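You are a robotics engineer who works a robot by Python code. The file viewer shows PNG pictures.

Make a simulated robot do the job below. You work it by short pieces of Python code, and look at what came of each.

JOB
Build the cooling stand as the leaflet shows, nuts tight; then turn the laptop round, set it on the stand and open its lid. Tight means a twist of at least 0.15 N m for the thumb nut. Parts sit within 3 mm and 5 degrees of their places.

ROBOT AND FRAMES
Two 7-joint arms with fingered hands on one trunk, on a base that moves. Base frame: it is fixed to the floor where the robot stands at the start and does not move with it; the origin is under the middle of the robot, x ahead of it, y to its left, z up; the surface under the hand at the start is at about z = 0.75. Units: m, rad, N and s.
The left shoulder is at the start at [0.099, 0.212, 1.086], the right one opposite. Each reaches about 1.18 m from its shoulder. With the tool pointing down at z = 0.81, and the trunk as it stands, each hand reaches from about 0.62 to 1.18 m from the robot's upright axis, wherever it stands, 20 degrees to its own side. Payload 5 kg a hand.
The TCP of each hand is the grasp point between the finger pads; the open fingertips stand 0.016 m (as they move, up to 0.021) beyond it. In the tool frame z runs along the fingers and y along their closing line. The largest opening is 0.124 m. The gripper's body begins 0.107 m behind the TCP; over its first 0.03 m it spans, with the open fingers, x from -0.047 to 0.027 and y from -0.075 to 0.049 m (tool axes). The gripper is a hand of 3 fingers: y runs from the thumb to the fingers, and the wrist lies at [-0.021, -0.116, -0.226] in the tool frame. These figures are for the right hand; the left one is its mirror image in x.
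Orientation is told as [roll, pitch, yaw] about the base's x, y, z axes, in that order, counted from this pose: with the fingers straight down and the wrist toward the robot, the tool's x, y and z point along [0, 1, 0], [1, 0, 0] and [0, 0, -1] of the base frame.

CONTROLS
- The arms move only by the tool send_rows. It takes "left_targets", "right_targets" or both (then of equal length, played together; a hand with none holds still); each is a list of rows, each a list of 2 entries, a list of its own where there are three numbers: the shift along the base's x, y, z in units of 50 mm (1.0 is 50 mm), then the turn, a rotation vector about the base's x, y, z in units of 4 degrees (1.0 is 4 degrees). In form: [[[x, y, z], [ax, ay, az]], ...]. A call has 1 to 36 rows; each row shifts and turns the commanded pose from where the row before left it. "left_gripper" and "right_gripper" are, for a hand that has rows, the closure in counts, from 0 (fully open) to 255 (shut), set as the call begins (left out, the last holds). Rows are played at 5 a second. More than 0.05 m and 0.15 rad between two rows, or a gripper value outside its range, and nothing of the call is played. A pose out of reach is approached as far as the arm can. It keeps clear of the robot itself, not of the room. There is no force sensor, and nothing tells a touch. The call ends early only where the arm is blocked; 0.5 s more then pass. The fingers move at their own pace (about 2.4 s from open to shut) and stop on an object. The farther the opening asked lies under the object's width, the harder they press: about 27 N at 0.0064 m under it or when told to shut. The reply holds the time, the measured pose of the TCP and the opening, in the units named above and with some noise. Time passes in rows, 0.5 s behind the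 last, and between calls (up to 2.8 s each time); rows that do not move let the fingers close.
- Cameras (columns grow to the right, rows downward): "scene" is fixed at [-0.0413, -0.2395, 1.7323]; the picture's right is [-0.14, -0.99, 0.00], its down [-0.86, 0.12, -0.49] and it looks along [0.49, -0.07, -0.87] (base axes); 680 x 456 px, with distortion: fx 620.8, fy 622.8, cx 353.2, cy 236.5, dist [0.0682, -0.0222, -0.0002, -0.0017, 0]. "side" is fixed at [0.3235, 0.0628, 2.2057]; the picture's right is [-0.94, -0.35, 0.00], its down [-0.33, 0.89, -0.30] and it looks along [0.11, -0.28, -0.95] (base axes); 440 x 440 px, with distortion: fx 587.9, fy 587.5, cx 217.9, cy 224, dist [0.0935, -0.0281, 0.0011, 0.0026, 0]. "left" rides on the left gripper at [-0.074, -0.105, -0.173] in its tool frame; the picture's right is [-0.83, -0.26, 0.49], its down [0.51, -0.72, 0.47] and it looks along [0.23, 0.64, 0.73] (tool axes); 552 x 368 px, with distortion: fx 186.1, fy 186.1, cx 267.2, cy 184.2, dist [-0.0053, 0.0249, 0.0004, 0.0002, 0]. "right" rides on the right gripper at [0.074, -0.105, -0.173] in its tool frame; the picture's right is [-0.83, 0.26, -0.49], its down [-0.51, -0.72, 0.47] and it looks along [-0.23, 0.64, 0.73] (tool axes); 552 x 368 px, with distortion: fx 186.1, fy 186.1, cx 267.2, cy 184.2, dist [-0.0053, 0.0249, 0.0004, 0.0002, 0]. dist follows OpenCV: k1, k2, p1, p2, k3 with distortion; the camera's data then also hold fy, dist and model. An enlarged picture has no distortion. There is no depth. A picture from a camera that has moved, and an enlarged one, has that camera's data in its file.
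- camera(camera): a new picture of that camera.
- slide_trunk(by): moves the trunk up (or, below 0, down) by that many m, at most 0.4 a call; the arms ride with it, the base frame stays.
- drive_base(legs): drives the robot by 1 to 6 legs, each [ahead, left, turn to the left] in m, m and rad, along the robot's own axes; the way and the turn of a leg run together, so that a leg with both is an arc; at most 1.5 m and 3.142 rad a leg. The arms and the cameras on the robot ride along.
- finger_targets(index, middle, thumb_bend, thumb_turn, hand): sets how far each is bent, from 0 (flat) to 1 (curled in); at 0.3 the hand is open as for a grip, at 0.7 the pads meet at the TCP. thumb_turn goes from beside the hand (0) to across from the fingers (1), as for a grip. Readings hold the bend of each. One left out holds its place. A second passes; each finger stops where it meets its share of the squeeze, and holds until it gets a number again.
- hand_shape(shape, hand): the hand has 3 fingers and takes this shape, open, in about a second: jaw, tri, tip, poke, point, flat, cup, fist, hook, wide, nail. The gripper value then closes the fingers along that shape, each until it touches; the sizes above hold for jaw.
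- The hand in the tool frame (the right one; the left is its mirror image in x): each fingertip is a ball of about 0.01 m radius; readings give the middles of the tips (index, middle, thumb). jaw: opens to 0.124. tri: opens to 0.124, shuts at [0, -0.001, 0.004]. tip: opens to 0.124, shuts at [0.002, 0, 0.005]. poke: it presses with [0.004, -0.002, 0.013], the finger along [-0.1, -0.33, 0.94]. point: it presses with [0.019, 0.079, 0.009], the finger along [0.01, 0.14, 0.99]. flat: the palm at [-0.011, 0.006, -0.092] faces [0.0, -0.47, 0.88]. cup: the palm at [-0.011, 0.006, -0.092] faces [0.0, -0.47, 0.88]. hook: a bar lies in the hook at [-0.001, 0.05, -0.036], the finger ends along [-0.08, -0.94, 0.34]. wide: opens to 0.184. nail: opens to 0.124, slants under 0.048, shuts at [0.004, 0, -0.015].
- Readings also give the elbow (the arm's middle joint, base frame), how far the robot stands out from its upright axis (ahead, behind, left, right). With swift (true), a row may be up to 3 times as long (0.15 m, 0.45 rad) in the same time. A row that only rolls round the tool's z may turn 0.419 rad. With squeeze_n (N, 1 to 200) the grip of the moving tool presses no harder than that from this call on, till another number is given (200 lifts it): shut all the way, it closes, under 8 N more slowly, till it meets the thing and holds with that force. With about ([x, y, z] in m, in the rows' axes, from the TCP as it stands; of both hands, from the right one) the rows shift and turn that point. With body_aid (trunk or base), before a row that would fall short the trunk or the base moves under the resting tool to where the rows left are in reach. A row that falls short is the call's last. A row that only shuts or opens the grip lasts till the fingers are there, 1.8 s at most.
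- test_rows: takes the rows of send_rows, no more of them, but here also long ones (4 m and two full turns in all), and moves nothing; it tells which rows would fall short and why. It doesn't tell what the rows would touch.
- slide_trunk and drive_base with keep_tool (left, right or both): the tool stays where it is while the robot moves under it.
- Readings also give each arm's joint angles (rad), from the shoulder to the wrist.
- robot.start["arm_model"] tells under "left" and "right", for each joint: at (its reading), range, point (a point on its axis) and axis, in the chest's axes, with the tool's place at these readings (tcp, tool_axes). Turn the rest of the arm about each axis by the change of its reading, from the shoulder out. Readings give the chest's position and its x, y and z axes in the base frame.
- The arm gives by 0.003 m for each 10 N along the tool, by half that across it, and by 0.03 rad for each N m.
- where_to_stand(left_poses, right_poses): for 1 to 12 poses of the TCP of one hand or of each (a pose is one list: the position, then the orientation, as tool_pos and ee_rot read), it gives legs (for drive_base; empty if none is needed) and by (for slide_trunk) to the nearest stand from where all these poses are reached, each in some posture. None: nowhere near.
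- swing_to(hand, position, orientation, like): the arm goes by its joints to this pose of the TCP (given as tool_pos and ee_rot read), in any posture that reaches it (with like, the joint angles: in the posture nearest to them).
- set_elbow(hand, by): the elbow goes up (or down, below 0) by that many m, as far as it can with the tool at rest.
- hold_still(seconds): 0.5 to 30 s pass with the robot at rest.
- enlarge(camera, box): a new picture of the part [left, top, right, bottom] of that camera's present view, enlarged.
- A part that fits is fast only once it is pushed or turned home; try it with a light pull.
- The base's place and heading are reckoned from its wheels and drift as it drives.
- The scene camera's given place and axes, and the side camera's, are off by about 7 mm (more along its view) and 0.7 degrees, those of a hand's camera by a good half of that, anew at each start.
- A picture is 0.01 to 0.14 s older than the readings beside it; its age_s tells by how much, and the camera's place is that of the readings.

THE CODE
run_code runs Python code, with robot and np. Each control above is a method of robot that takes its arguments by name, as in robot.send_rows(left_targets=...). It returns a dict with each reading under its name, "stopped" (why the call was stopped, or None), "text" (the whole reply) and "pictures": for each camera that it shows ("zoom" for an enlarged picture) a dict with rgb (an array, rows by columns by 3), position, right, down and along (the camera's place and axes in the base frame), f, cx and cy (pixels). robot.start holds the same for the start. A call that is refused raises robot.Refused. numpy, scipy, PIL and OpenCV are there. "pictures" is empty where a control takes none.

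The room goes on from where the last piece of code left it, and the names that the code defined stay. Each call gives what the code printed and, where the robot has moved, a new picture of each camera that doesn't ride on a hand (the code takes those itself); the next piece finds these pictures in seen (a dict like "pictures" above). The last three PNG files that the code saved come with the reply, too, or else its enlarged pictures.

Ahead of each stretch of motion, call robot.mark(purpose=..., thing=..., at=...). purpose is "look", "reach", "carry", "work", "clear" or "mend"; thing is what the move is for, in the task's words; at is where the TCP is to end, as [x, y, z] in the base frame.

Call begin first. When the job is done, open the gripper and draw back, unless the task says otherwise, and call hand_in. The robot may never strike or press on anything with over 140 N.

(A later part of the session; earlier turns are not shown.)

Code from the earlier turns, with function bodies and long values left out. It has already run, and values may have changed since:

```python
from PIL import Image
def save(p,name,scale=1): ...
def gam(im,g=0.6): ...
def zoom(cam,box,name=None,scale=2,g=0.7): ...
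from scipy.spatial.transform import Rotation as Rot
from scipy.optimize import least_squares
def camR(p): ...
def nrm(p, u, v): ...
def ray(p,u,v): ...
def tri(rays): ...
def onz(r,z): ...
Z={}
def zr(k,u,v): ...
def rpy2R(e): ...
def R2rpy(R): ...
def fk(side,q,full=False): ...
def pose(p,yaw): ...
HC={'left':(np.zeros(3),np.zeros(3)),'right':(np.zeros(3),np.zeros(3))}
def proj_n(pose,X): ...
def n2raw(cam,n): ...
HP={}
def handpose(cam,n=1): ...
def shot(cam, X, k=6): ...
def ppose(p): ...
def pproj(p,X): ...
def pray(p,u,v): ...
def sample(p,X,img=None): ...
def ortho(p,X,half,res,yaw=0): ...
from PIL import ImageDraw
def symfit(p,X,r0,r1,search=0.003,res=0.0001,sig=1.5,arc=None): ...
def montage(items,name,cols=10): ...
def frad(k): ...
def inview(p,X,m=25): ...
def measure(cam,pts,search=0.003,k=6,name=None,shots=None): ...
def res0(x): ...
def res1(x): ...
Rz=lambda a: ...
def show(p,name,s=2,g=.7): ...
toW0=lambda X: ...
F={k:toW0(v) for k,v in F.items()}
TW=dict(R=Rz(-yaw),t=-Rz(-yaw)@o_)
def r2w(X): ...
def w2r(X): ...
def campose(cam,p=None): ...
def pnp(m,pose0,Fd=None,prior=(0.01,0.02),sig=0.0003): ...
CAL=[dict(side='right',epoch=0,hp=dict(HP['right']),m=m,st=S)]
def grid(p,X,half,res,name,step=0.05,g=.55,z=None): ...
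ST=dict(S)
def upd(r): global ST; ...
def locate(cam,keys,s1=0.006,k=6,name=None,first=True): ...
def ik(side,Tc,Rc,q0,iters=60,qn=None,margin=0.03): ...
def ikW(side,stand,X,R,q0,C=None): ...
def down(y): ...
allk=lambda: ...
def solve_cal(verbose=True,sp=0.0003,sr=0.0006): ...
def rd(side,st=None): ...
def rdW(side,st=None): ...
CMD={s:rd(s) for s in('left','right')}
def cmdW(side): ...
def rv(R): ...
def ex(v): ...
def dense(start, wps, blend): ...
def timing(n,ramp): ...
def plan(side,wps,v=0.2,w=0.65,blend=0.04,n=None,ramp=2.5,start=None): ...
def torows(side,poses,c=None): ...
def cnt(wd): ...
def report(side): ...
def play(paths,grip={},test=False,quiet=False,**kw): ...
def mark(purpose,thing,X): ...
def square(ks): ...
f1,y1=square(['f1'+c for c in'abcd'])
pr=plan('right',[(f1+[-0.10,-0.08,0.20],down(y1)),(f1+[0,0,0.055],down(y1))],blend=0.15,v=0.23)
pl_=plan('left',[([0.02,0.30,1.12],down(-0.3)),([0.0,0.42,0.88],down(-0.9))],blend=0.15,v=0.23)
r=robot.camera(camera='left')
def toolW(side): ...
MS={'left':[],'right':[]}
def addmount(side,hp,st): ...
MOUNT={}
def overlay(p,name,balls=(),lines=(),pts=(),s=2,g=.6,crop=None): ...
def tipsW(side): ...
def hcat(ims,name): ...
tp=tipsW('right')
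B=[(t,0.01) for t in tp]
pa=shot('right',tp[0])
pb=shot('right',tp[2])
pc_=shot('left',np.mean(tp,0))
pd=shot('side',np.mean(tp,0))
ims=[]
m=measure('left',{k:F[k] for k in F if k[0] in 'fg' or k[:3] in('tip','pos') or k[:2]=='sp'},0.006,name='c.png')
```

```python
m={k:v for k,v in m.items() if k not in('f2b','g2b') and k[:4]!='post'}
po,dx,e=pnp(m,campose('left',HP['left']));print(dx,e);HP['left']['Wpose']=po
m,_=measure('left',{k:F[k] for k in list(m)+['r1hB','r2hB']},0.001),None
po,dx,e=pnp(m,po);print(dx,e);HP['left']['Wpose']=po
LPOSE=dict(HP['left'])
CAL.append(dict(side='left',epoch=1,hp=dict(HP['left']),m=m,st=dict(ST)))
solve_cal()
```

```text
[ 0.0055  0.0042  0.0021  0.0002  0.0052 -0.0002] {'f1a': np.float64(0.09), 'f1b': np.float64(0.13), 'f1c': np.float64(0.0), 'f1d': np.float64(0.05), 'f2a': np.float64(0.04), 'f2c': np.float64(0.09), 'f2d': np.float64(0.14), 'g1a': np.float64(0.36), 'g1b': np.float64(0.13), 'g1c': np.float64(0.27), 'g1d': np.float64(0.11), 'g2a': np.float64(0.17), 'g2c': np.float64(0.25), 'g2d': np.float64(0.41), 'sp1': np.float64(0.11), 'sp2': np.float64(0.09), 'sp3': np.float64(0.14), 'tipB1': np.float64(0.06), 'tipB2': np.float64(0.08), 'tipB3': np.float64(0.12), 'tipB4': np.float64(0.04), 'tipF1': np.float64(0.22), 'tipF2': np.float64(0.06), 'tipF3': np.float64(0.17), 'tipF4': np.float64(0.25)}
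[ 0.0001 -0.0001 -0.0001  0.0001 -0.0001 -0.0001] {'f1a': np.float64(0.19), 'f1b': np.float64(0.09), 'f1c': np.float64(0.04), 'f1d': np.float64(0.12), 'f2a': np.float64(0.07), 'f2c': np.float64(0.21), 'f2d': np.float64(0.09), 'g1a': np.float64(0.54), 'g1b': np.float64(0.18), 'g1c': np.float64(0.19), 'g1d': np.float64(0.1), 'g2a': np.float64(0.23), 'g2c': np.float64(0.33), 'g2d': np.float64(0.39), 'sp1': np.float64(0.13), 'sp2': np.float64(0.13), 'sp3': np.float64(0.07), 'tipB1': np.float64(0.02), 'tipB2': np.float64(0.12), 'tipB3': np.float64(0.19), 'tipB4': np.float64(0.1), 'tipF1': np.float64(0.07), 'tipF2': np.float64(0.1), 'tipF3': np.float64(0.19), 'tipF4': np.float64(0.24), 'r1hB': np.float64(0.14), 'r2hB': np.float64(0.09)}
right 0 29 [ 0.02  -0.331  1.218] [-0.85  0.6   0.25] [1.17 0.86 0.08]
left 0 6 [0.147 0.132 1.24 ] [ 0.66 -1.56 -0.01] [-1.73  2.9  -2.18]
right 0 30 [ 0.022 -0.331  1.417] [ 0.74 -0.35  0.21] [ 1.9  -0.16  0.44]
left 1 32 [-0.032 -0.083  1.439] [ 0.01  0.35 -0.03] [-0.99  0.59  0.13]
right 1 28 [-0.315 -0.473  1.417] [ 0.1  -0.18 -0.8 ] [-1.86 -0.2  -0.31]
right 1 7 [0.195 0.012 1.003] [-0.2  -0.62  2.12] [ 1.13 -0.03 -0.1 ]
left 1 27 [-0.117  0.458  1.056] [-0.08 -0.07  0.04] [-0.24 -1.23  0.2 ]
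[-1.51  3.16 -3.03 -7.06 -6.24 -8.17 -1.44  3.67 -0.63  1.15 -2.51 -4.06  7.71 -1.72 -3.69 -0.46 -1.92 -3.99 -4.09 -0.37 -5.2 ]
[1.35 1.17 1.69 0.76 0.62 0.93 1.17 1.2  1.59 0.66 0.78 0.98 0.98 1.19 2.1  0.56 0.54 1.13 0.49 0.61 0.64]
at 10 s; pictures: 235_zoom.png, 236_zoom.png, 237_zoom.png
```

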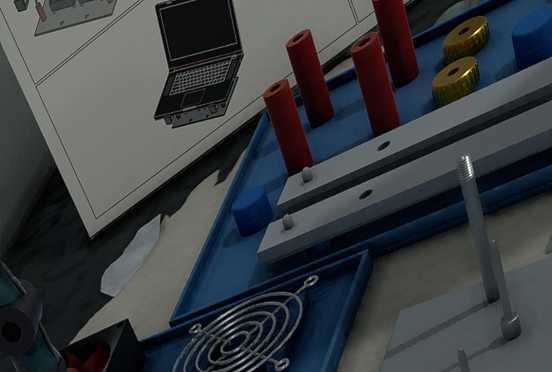

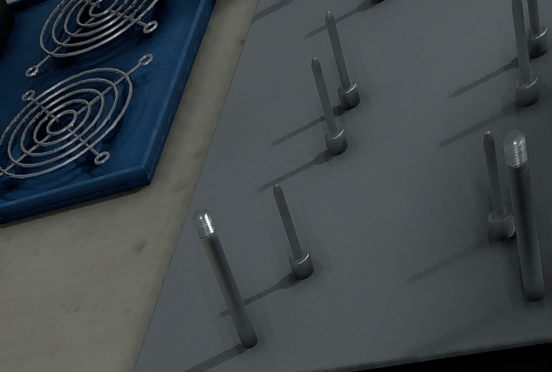

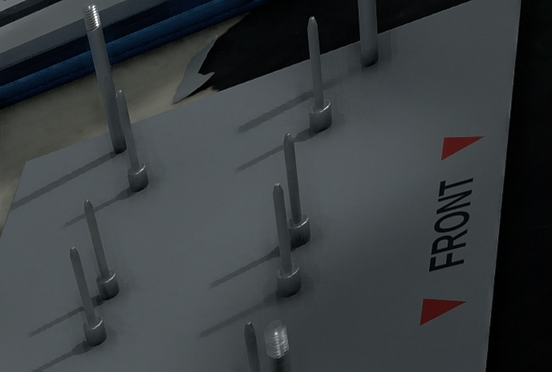

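```python
HP['right']=dict(CAL[-2]['hp'])
def toolTrue(side):
    o,Rc=campose(side,HP[side]);dt,dr=HC[side];a,b=MOUNT[side]
    Rt=Rc@(b@ex(dr)).T;return o-Rt@(a+b@dt),Rt
T,R=toolTrue('right');print(T*1000,np.degrees(R2rpy(R)),toolW('right')[0]*1000)
tipsn=np.array([[0.0088,0.0585,0.0052],[-0.016,0.0592,0.0053],[0,-0.0598,0.0035]])
tp=[T+R@t for t in tipsn];B=[(tp[0],.0096),(tp[1],.0096),(tp[2],.0106)]
pa=shot('right',tp[0]*.5+tp[1]*.5);pb=shot('right',tp[2]);pc_=shot('left',np.mean(tp,0));pd=shot('side',np.mean(tp,0))
hcat([overlay(pa,None,B,s=3,g=.45,crop=(tp[0]*.5+tp[1]*.5,380)),overlay(pb,None,B,s=3,g=.45,crop=(tp[2],380))],'a.png')
hcat([overlay(pc_,None,B,s=7,g=.5,crop=(tp[0]*.5+tp[1]*.5,380)),overlay(pc_,None,B,s=7,g=.5,crop=(tp[2],380))],'b.png')
```

```text
[305.3976 -60.1174 829.4873] [-0.0483  0.2373  1.6721] [305.1947 -60.8149 831.6509]
at 10 s; pictures: a.png, b.png
```

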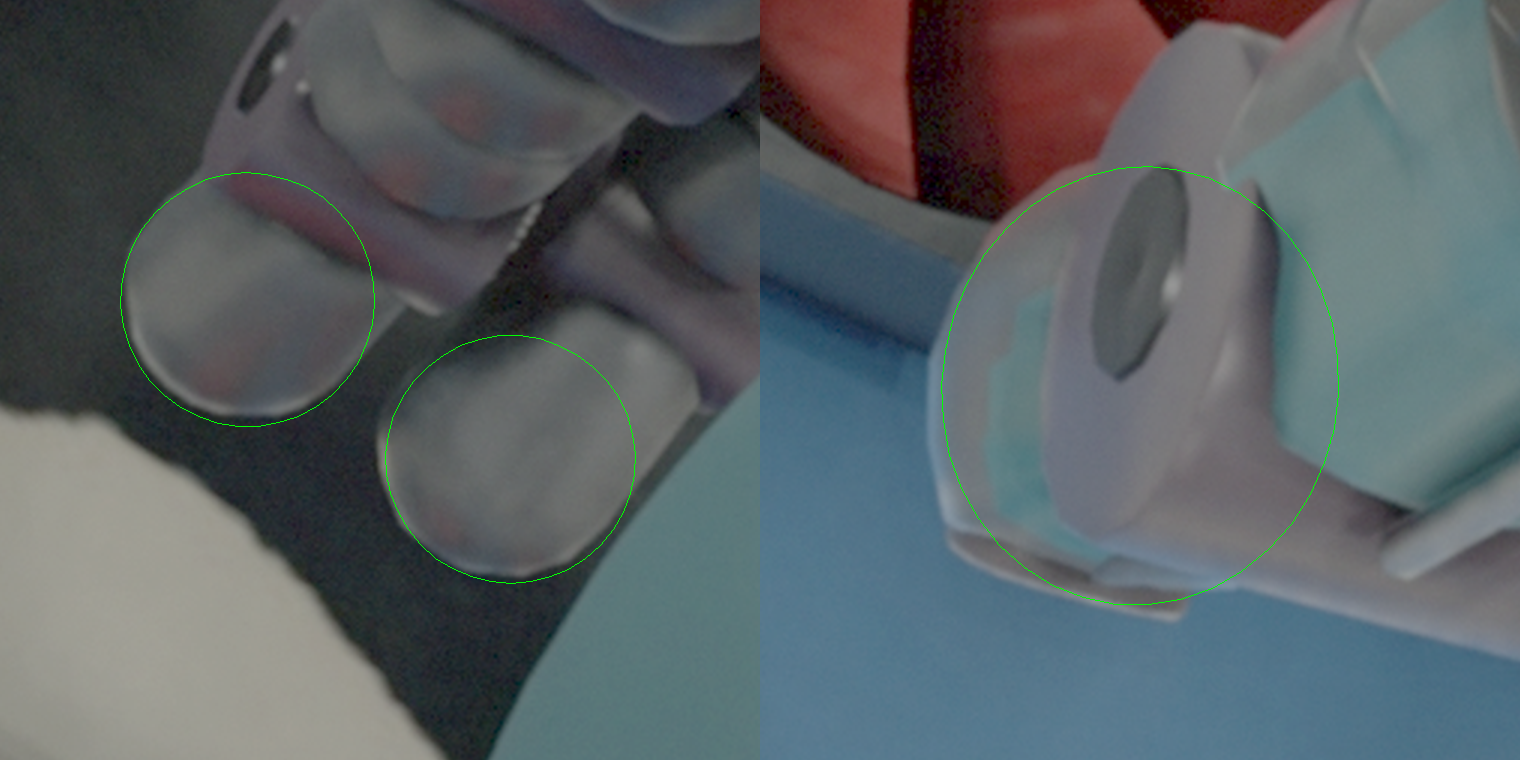

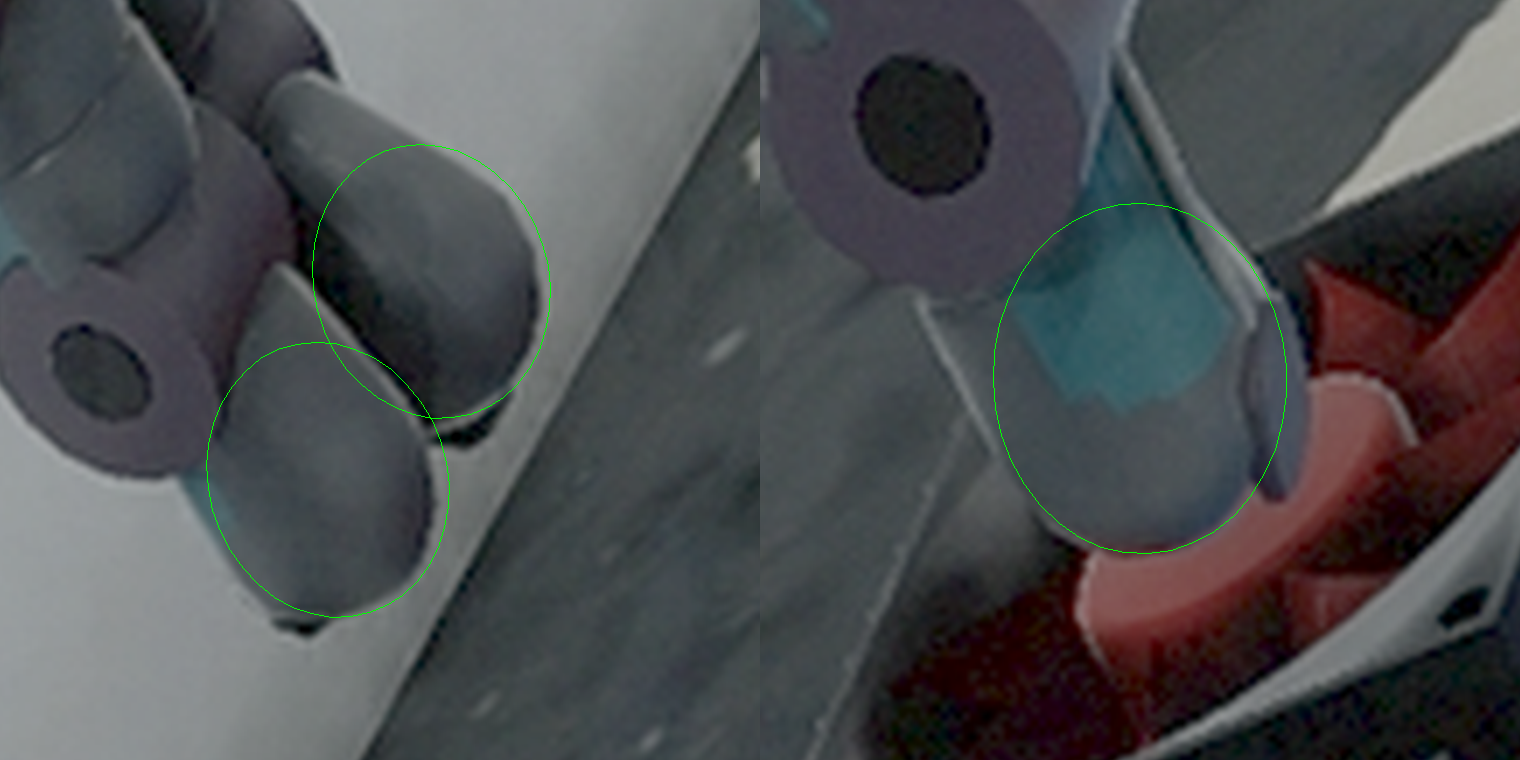

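```python
dt,dr=HC['right'];HC['right']=(dt-MOUNT['right'][1].T@np.array([0.0004,0.0007,0]),dr)
HCF=dict(HC);MOUNTF=dict(MOUNT)
def anchor(side,verbose=True):
    T,R=toolTrue(side);c=cmdW(side)
    if verbose: print('anchor',side,(T*1000).round(2),np.degrees(R2rpy(R)).round(2),'shift',((T-c[0])*1000).round(2),np.degrees(rv(R@c[1].T)).round(2))
    CMD[side]=(w2r(T),TW['R'].T@R)
anchor('right')
def zray(k,u,v):
    p,s=Z[k];q=dict(p);q['cam']='scene' if k[:2]=='sc' else 'side';q['hp']=None
    return pray(q,(u+.5)/s-.5,(v+.5)/s-.5)
for n,a,b in [('trayBL',('sc_fan',384,55),('si_fan',69,497)),('trayBR',('sc_fan',986,164),('si_fan',486,73)),('trayFR',('sc_fan',870,773),('si_fan',1010,509)),('tray2BR',('sc_tray',984,115),('si_tray',374,51)),('tray2BL',('sc_tray',488,24),('si_tray',37,406)),
  ('plateBL',('sc_plate',276,71),('si_plate',38,642)),('plateBR',('sc_plate',962,208),('si_plate',578,47)),('mark',('sc_plate',1016,408),('si_plate',803,111)),('r1pegB',('sc_tray',536,155),('si_tray',213,447)),('r1pegF',('sc_tray',468,550),('si_tray',563,732)),
  ('r1BL',('sc_tray',509,124),('si_tray',163,453)),('r1BR',('sc_tray',571,135),('si_tray',205,406)),('collar',('sc_plate',535,265),('si_plate',423,483))]:
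    X,e=tri([zray(*a),zray(*b)]);print(n,(X*1000).round(1),round(e[0]*2000,1))
```

```text
anchor right [306.09 -59.7  829.48] [-0.05  0.24  1.67] shift [ 0.86  0.33 -0.62] [-0.18  0.13 -0.11]
trayBL [359.3  -7.7 756.1] 0.3
trayBR [ 359.4 -206.3  756.5] 0.4
trayFR [ 129.7 -205.2  758.1] 2.6
tray2BR [ 256.8 -438.5  758.1] 1.2
tray2BL [ 255.9 -213.7  757.1] 0.2
plateBL [ 98.5 139.3 754.4] 0.9
plateBR [  98.7 -138.8  757.1] 0.4
mark [  25.2 -174.9  749. ] 0.6
r1pegB [ 183.9 -244.7  769.8] 0.5
r1pegF [  -6.7 -244.   770.8] 0.5
r1BL [ 199.4 -230.5  765.5] 0.6
r1BR [ 200.  -258.3  765.6] 0.3
collar [ 35.9  14.2 761.7] 0.0
at 10 s; pictures: none, as the robot has not moved
```

```python
def grip(side,c,sq=None,n=1,quiet=False):
    kw={} if sq is None else dict(squeeze_n=sq)
    r=play({side:[cmdW(side)]*n},grip={side:c},quiet=quiet,**kw)
    if not quiet: print(ST[side+'_fingertips'],ST[side+'_bend'])
    return r
def go(side,wps,g=None,quiet=False,sq=None,**kw):
    k={} if sq is None else dict(squeeze_n=sq)
    return play({side:plan(side,wps,**kw)},grip={} if g is None else {side:g},quiet=quiet,**k)
G=np.array([f1[0],f1[1]+0.002,0.7765])
mark('reach','fan',G)
go('right',[(G,down(y1))],v=0.08)
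grip('right',255,12)
def views(X,name,cams=('right','left'),s=1.4,**kw):
    ims=[]
    for c in cams:
        if c in('right','left') and c not in HP:
            handpose(c)
            if c=='left' and LPOSE is not None: HP['left']['Wpose']=LPOSE['Wpose']
        ims.append(overlay(shot(c,X,kw.get('k',6)),None,s=s,pts=kw.get('pts',()),lines=kw.get('lines',()),balls=kw.get('balls',()),g=kw.get('g',.6)))
    hcat(ims,name)
views(f1,'a.png',k=4)
```

```text
t 12.1
right W [300.1 -57.8 777.5] rpy [ 0.2 -0.2  2.3] err [-1.  -1.8  1. ] [ 0.21 -0.22  0.25] w 0.0985 q [1.206, 0.337, -0.778, 1.232, 0.408, -1.121, 0.567]
t 13.6
right W [299.9 -58.2 777.4] rpy [ 0.2 -0.2  2.1] err [-1.2 -2.2  0.9] [ 0.21 -0.22  0.13] w 0.0761 q [1.206, 0.337, -0.778, 1.232, 0.408, -1.121, 0.565]
[[0.0091, 0.047, 0.0051], [-0.0156, 0.048, 0.0051], [0.0004, -0.0491, 0.0046]] [0.45, 0.45, 0.45, 0.99]
at 14 s; pictures: scene, side, a.png
```

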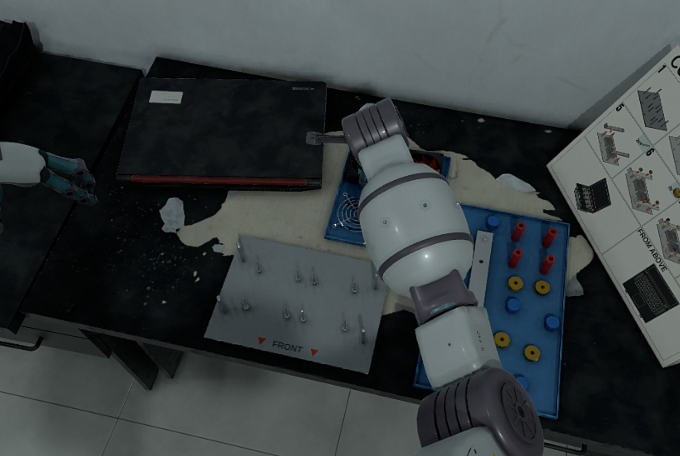

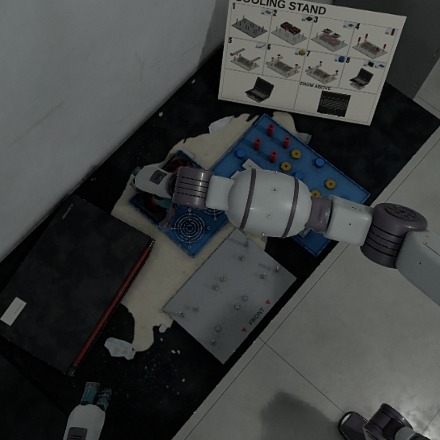

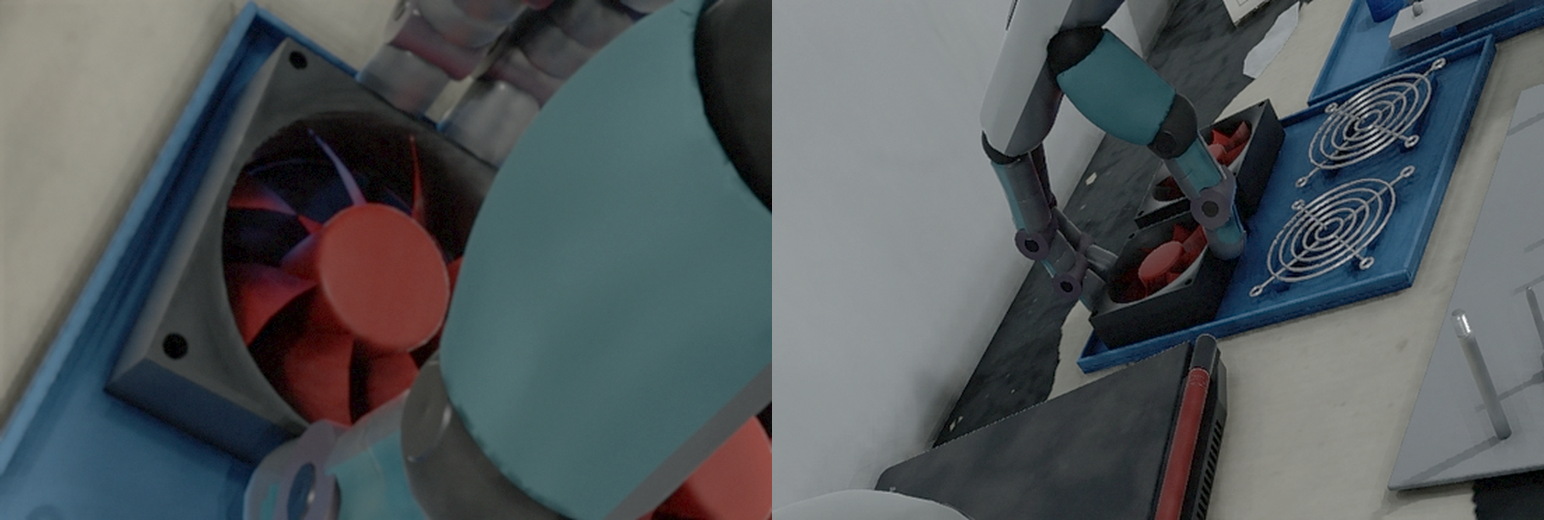

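```python
H=np.array([0,0.052,0.827])
mark('carry','fan',H-[0,0,0.04])
T0=cmdW('right')[0]
go('right',[(T0+[0,0,0.075],down(y1)),(H+[0,0,0.03],down(0)),(H,down(0))],v=0.18,blend=0.04)
views([0,0.05,0.81],'a.png',k=4)
views([0,0.05,0.81],'b.png',cams=('scene','side'),s=1.3)
```

```text
t 16.8
right W [ -1.2  51.  828.4] rpy [0. 0. 0.] err [-1.2 -1.   1.4] [0.03 0.   0.02] w 0.0738 q [0.901, 0.429, -0.89, 2.082, 0.148, -1.651, 0.967]
at 17 s; pictures: scene, side, a.png, b.png
```

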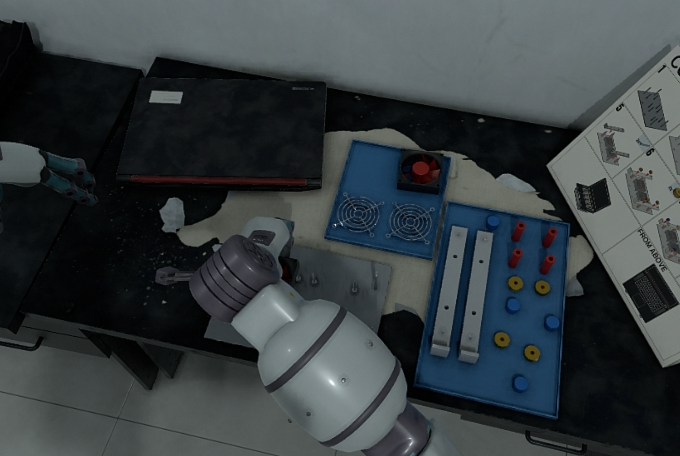

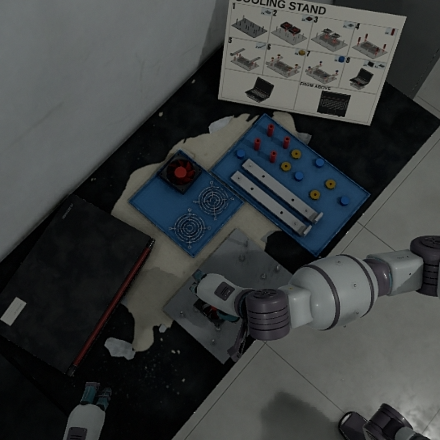

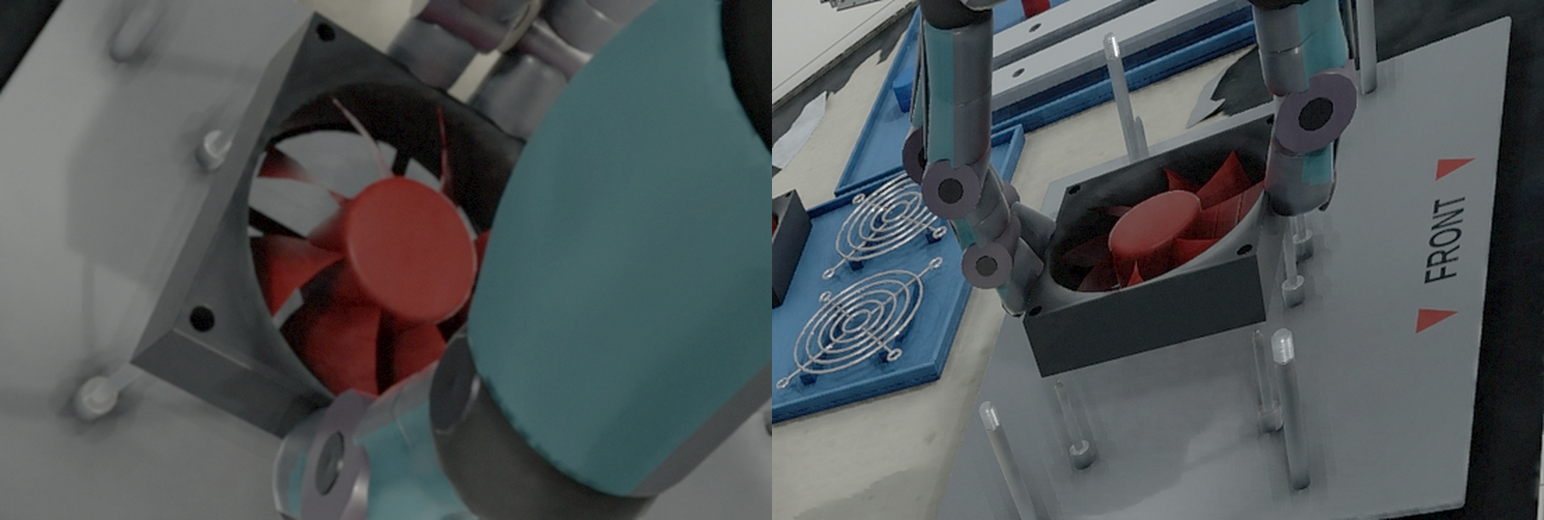

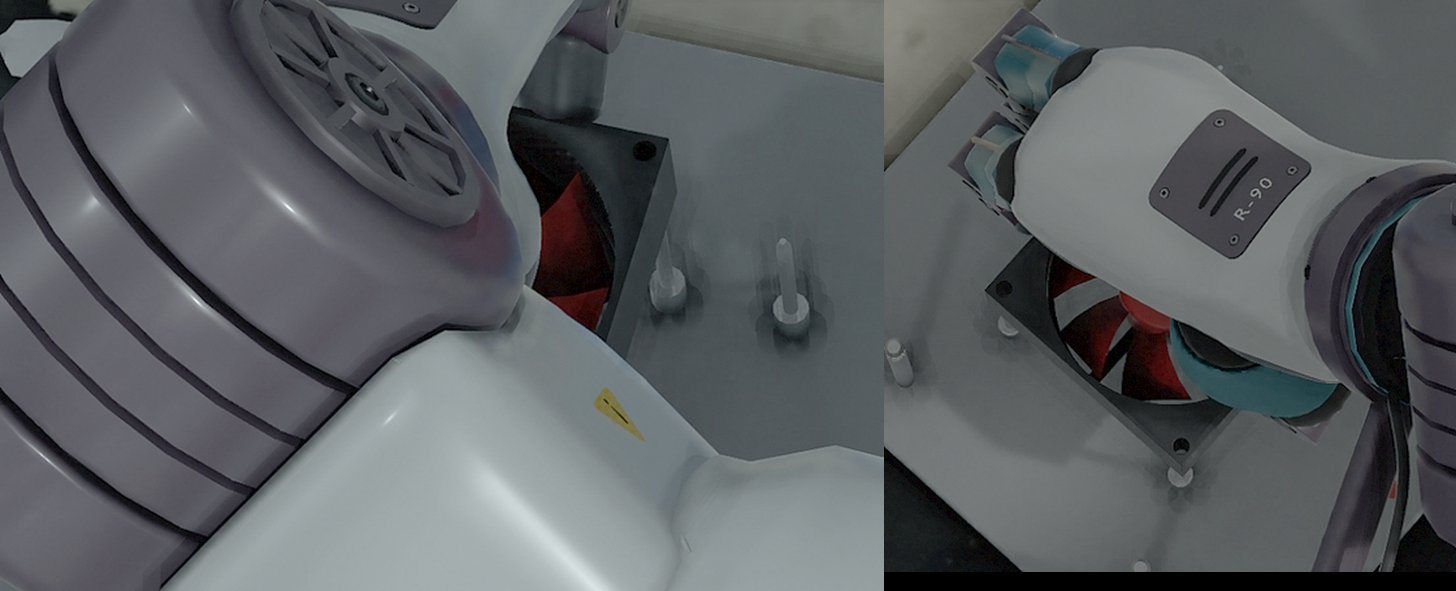

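```python
for k in('f1a','f1b','f1c','f1d'): F.pop(k)
def relocL(keys,name=None,verbose=True):
    global LPOSE
    handpose('left');HP['left']['Wpose']=LPOSE['Wpose']
    m=measure('left',{k:F[k] for k in keys},0.0012,name=name)
    po,dx,e=pnp(m,LPOSE['Wpose'],prior=(0.0004,0.0006))
    if verbose: print('left',(dx*1000).round(2),{k:float(v) for k,v in e.items()})
    HP['left']['Wpose']=po;LPOSE=dict(HP['left'])
def rigid(model,obs,X0,R0_,prior=(0.005,0.05)):
    # obs: list of (key,measurement)
    def f(x):
        R=ex(x[3:])@R0_;r=[]
        for k,v in obs:
            po=campose(v['cam'],v['hp']);X=X0+x[:3]+R@model[k]
            r+=list((proj_n(po,X)-v['n'])*np.linalg.norm(X-po[0])/0.00015)
        return np.r_[r,x[:3]/prior[0],x[3:]/prior[1]]
    o=least_squares(f,np.zeros(6),loss='cauchy',x_scale=0.001)
    e=np.linalg.norm(o.fun[:-6].reshape(-1,2),axis=1)*0.15
    R=ex(o.x[3:])@R0_;X=X0+o.x[:3]
    print('pose',(X*1000).round(2),'rpy',np.degrees(Rot.from_matrix(R).as_euler('xyz')).round(2),'res',[(v['cam'][:2],k,round(float(a),2)) for (k,v),a in zip(obs,e)])
    return X,R
def track(model,use,X,R,search=(0.005,0.0012),name='c.png',prior=(0.005,0.05)):
    sh={c:[] for c in use}
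    for s in search:
        obs=[]
        for c,ks in use.items():
            m=measure(c,{k:X+R@model[k] for k in ks},s,shots=sh[c]);obs+=list(m.items())
        X,R=rigid(model,obs,X,R,prior)
    if name: montage([(v['cam'][:2]+' '+k+' %.1f'%(v['r']*1000),v['vis']) for k,v in obs],name)
    return X,R
h=0.03575
FAN={'fa':np.array([h,h,0]),'fb':np.array([h,-h,0]),'fc':np.array([-h,-h,0]),'fd':np.array([-h,h,0])}
relocL(['f2a','f2c','f2d','tipB1','tipF1','g1c','g1b','g1d','r1hB','r2hB'])
X,R=track(FAN,{'left':['fa','fb','fd'],'side':['fa','fd'],'scene':['fb']},np.array([0,0.05,0.822]),np.eye(3))
print(ST['right_fingertips'])
```

```text
left [ 0.02  0.11  0.15 -0.1   0.02  0.17] {'f2a': 0.23, 'f2c': 0.08, 'f2d': 0.13, 'tipB1': 0.64, 'tipF1': 0.04, 'g1c': 0.24, 'g1b': 0.24, 'g1d': 0.16, 'r1hB': 0.09, 'r2hB': 0.18}
pose [  0.24  49.6  824.82] rpy [ 0.98 -0.15  0.3 ] res [('le', 'fa', 0.09), ('le', 'fb', 2.87), ('le', 'fd', 0.06), ('si', 'fa', 0.1), ('si', 'fd', 0.1), ('sc', 'fb', 0.45)]
pose [  0.26  49.61 824.77] rpy [ 1.08 -0.17  0.33] res [('le', 'fa', 0.08), ('le', 'fb', 1.81), ('le', 'fd', 0.06), ('si', 'fa', 0.1), ('si', 'fd', 0.08), ('sc', 'fb', 0.44)]
[[0.0091, 0.047, 0.0051], [-0.0149, 0.0471, 0.0051], [0.0002, -0.0489, 0.0027]]
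at 17 s; pictures: c.png
```

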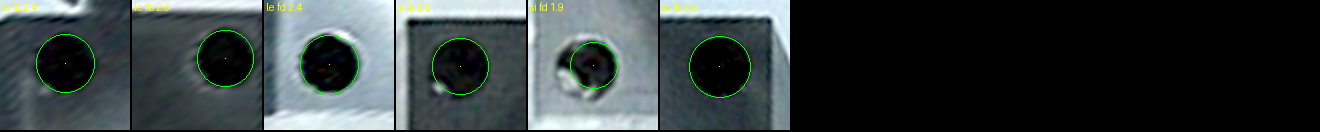

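```python
_fr=frad
def frad(k):
    if k[0]=='f': return (0.0022,0.0027)
    return _fr(k)
for a in'BF':
    for i in'1234': F['pin'+a+i]=F['tip'+a+i]*[1,1,0]+[0,0,0.7617]
def rigid(model,obs,X0,R0_,prior=(0.005,0.05),loss='soft_l1'):
    def f(x):
        R=ex(x[3:])@R0_;r=[]
        for k,v in obs:
            po=campose(v['cam'],v['hp']);X=X0+x[:3]+R@model[k]
            r+=list((proj_n(po,X)-v['n'])*np.linalg.norm(X-po[0])/0.00015)
        return np.r_[r,x[:3]/prior[0],x[3:]/prior[1]]
    o=least_squares(f,np.zeros(6),loss=loss,x_scale=0.001)
    e=np.linalg.norm(o.fun[:-6].reshape(-1,2),axis=1)*0.15
    R=ex(o.x[3:])@R0_;X=X0+o.x[:3]
    print('pose',(X*1000).round(2),'rpy',np.degrees(Rot.from_matrix(R).as_euler('xyz')).round(2),'res',[(v['cam'][:2],k,round(float(a),2)) for (k,v),a in zip(obs,e)])
    return X,R
X,R=track(FAN,{'left':['fa','fb','fd','fc'],'side':['fa','fd'],'scene':['fb']},np.array([0,0.05,0.825]),np.eye(3),search=(0.003,0.001))
def box(X,R,a,b,h0,h1):
    c=[(a,b),(a,-b),(-a,-b),(-a,b),(a,b)]
    L=[[X+R@np.array([u,v,z]) for u,v in c] for z in(h0,h1)]
    return L+[[X+R@np.array([u,v,z]) for z in(h0,h1)] for u,v in c[:4]]
views(X-[0,0,.01],'a.png',cams=('left',),s=2.6,lines=box(X,R,.04,.04,0,-.025),g=.5)
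handpose('right');m=measure('right',{k:F[k] for k in['postBL','postFL','pinB1','pinF1']},0.003,name='b.png')
po,dx,e=pnp(m,campose('right',HP['right']),prior=(0.002,0.002));print(dx,e);HP['right']['Wpose']=po
m=measure('right',{k:X+R@FAN[k] for k in['fa','fd']},0.003)
for k in m: print(k,(m[k]['W']-X-R@FAN[k])*1000)
T,Rt=toolTrue('right');print(T*1000,np.degrees(R2rpy(Rt)))
```

```text
pose [  0.03  49.92 825.72] rpy [-0.04  0.11  0.02] res [('le', 'fa', 0.11), ('le', 'fb', 0.04), ('le', 'fd', 0.11), ('le', 'fc', 3.09), ('si', 'fa', 0.21), ('si', 'fd', 0.44), ('sc', 'fb', 0.45)]
pose [  0.01  49.93 825.69] rpy [0.01 0.06 0.01] res [('le', 'fa', 0.09), ('le', 'fb', 0.06), ('le', 'fd', 0.09), ('le', 'fc', 0.12), ('si', 'fa', 0.2), ('si', 'fd', 0.41), ('sc', 'fb', 0.41)]
[ 0.0015  0.0005  0.0008 -0.0039  0.0005 -0.0019] {'postBL': np.float64(0.01), 'postFL': np.float64(0.01), 'pinB1': np.float64(0.06), 'pinF1': np.float64(1.69)}
fa [-0.348   0.0953  0.    ]
fd [-0.3669  0.0981  0.    ]
[  0.0562  51.8112 827.0455] [-0.1539  0.0271 -0.0313]
at 17 s; pictures: c.png, a.png, b.png
```

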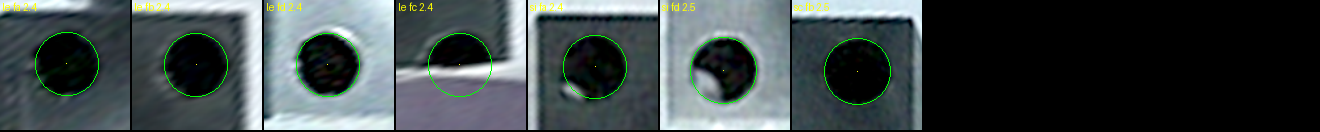

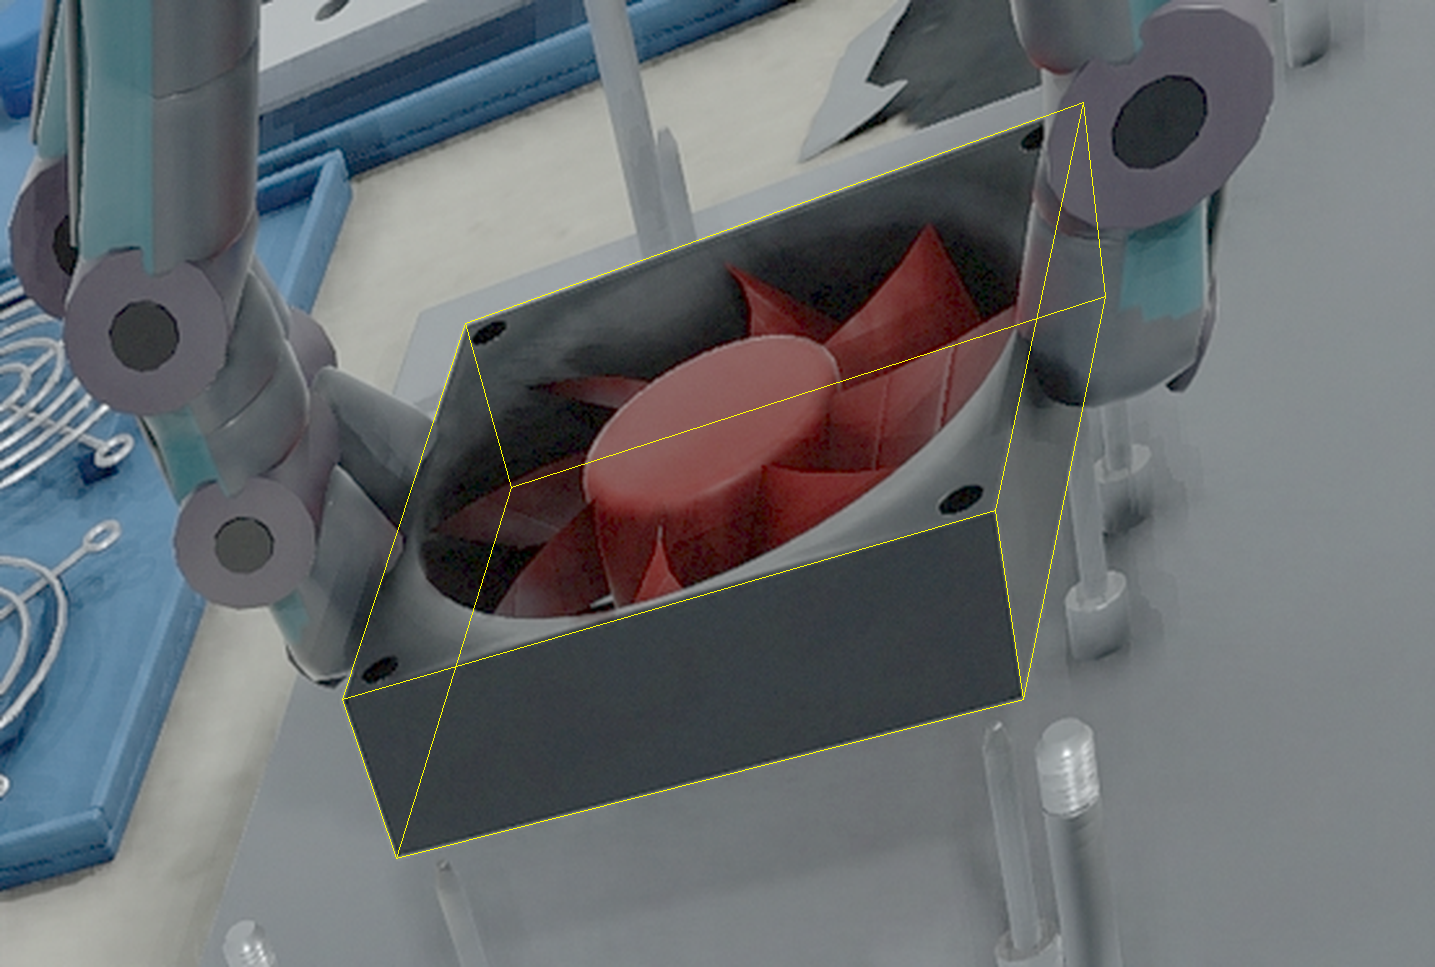

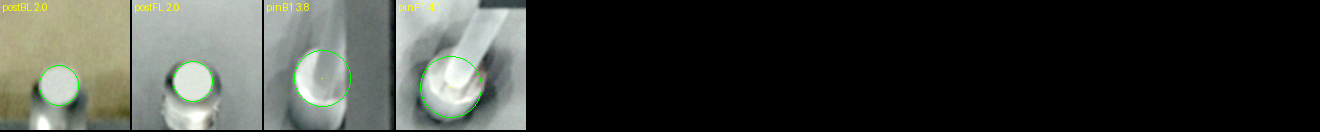

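```python
T0,R0c=cmdW('right')
go('right',[(T0+[0.0003,0,-0.003],R0c,0.002),(T0+[0.0003,0,-0.0393],R0c)],v=0.04)
views([0,0.05,0.775],'a.png',cams=('left',),s=2.6,lines=box(np.array([0,0.05,0.7867]),np.eye(3),.04,.04,0,-.025),g=.5)
```

```text
t 18.5
right W [  0.1  50.6 789.5] rpy [0.1 0.  0. ] err [-0.2 -1.4  1.8] [0.09 0.   0.02] w 0.075 q [0.867, 0.44, -0.916, 2.035, 0.117, -1.573, 0.984]
at 18 s; pictures: scene, side, a.png
```

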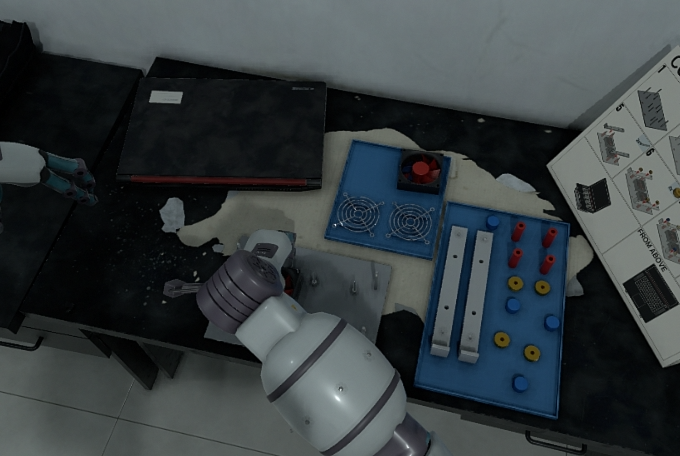

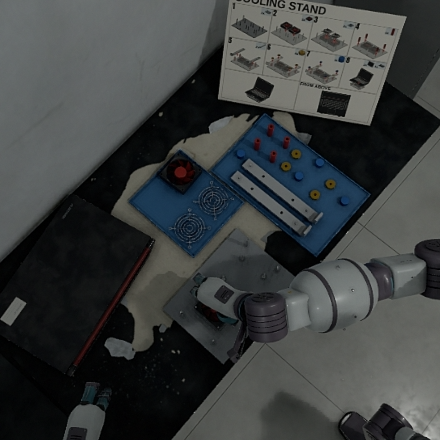

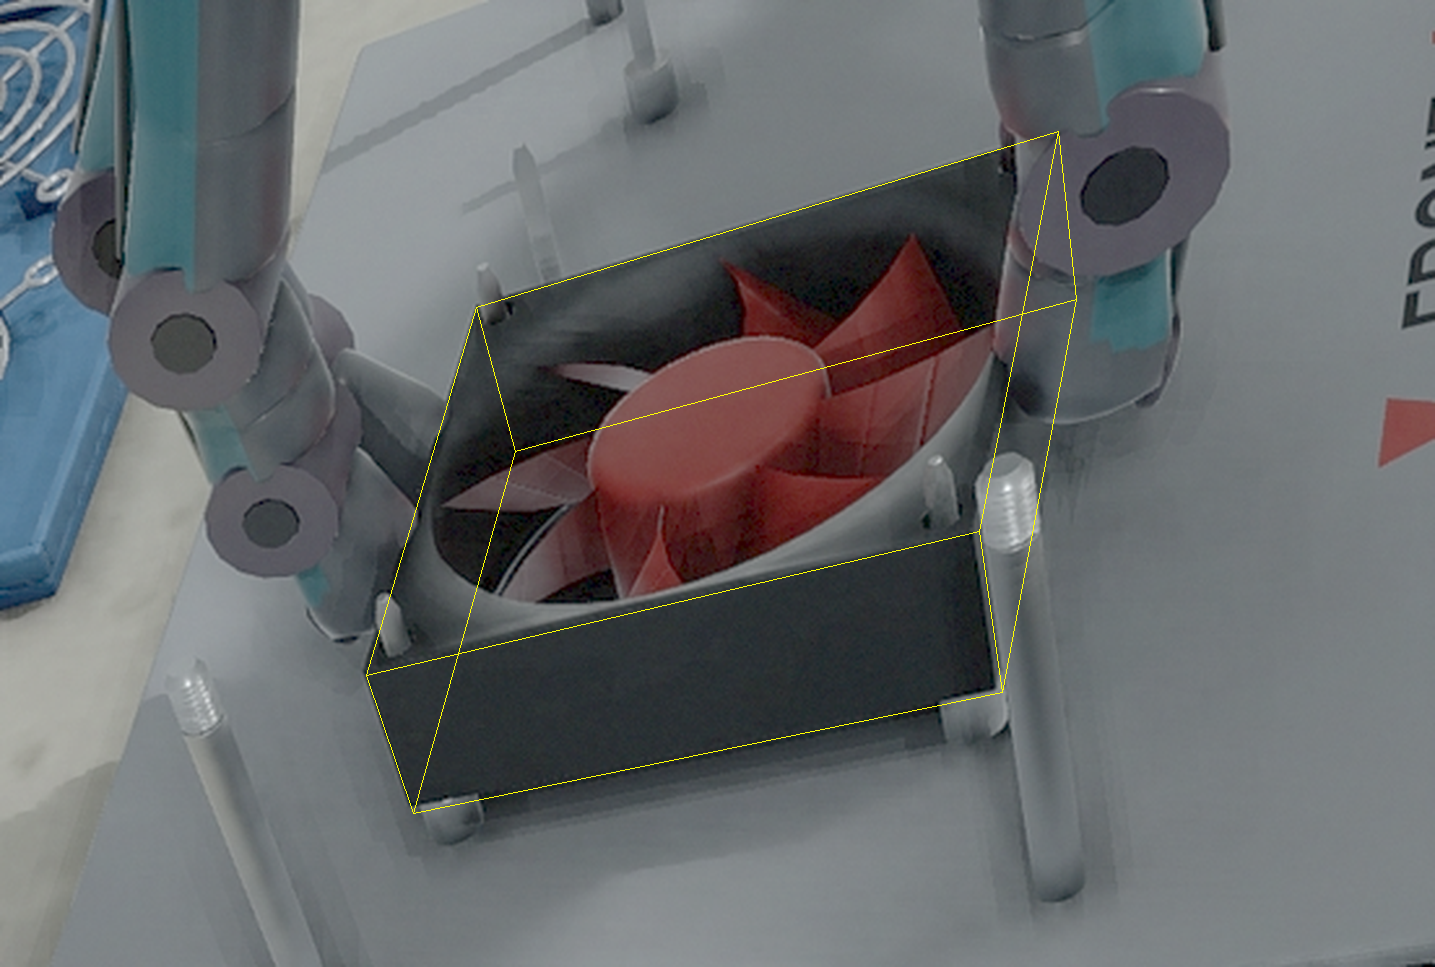

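```python
f2,y2=square(['f2'+c for c in'abcd'])
T0,R0c=cmdW('right')
mark('clear','fan',T0+[0,0,0.05])
grip('right',cnt(0.098),quiet=True)
G=np.array([f2[0],f2[1]+0.002,0.7765])
mark('reach','fan',G)
go('right',[(T0+[0,0,0.07],R0c),(G+[0,0,0.07],down(y2)),(G+[0,0,0.025],down(y2))],v=0.2,blend=0.04)
m,po=locate('right',['f2a','f2d','g1a','g1b','g1c','g2a','g2b','g2d'],0.003,name='a.png')
T,Rt=toolTrue('right');print((T-cmdW('right')[0])*1000,np.degrees(rv(Rt@cmdW('right')[1].T)))
```

```text
t 23.0
right W [ 304.6 -152.5  803.7] rpy [0.4 0.  3.9] err [-2.5 -1.3  2.2] [0.37 0.03 0.19] w 0.0993 q [1.208, 0.456, -0.717, 1.253, 0.55, -1.101, 0.415]
locate right 6 rms 0.07 bad []
[-0.1421  0.7897  0.5925] [0.3545 0.081  0.2952]
at 23 s; pictures: scene, side, a.png
```

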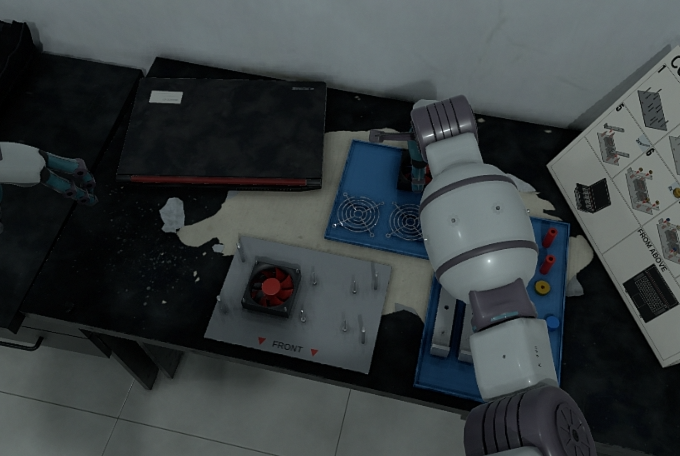

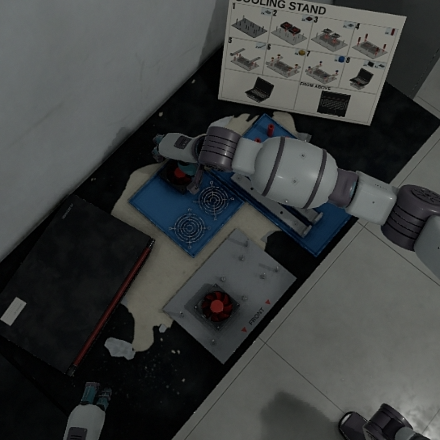

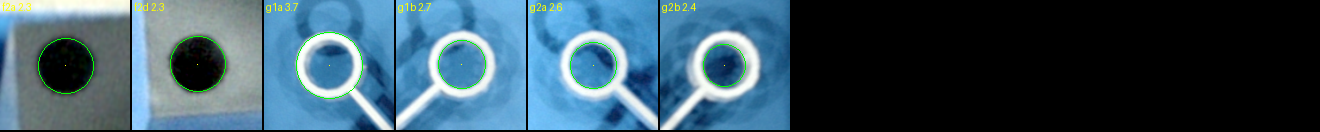

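```python
go('right',[(G-[0,0.0005,0.0005],down(y2))],v=0.08,quiet=True)
grip('right',255,12)
for c in 'abcd':F.pop('f2'+c)
H=np.array([0,-0.048,0.826])
mark('carry','fan',H-[0,0,0.04])
T0=cmdW('right')[0]
go('right',[(T0+[0,0,0.075],down(y2)),(H+[0,0,0.03],down(0)),(H,down(0))],v=0.18,blend=0.04)
relocL(['tipB1','tipF1','tipB2','tipF2','g1c','g1b','g1d','r1hB','r2hB'])
X,R=track(FAN,{'left':['fa','fb','fd'],'side':['fa','fd'],'scene':['fa','fd']},np.array([0,-0.05,0.825]),np.eye(3),search=(0.003,0.001))
views(X-[0,0,.01],'a.png',cams=('left',),s=2.6,lines=box(X,R,.04,.04,0,-.025),g=.5)
```

```text
t 25.4
right W [ 307.3 -152.1  778.4] rpy [ 0.3 -0.2  3.9] err [ 0.2 -0.4  2.4] [ 0.32 -0.2   0.19] w 0.0763 q [1.19, 0.443, -0.721, 1.216, 0.534, -1.056, 0.41]
[[0.0081, 0.0462, 0.0046], [-0.016, 0.0466, 0.0049], [0.001, -0.051, 0.0039]] [0.46, 0.46, 0.45, 0.99]
t 28.6
right W [ -3.3 -47.6 827.9] rpy [ 0.1 -0.2  0.4] err [-3.3  0.4  1.9] [ 0.09 -0.17  0.36] w 0.0743 q [0.829, 0.62, -0.775, 2.155, 0.258, -1.545, 0.916]
left [ 0.14  0.13 -0.15 -0.29 -0.16 -0.24] {'tipB1': 0.3, 'tipF1': 0.06, 'tipB2': 0.15, 'tipF2': 0.15, 'g1c': 0.13, 'g1b': 0.19, 'g1d': 0.11, 'r1hB': 0.44, 'r2hB': 2.94}
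pose [ -2.04 -49.82 826.42] rpy [ 0.36 -0.59 -0.14] res [('le', 'fa', 0.12), ('le', 'fb', 0.23), ('le', 'fd', 0.05), ('si', 'fa', 2.12), ('si', 'fd', 0.65), ('sc', 'fa', 3.96), ('sc', 'fd', 3.0)]
pose [ -2.05 -50.14 826.24] rpy [ 0.35 -0.61 -0.15] res [('le', 'fa', 0.09), ('le', 'fb', 0.08), ('le', 'fd', 0.07), ('si', 'fa', 0.95), ('si', 'fd', 0.48), ('sc', 'fa', 0.88), ('sc', 'fd', 0.86)]
at 29 s; pictures: scene, side, c.png, a.png
```

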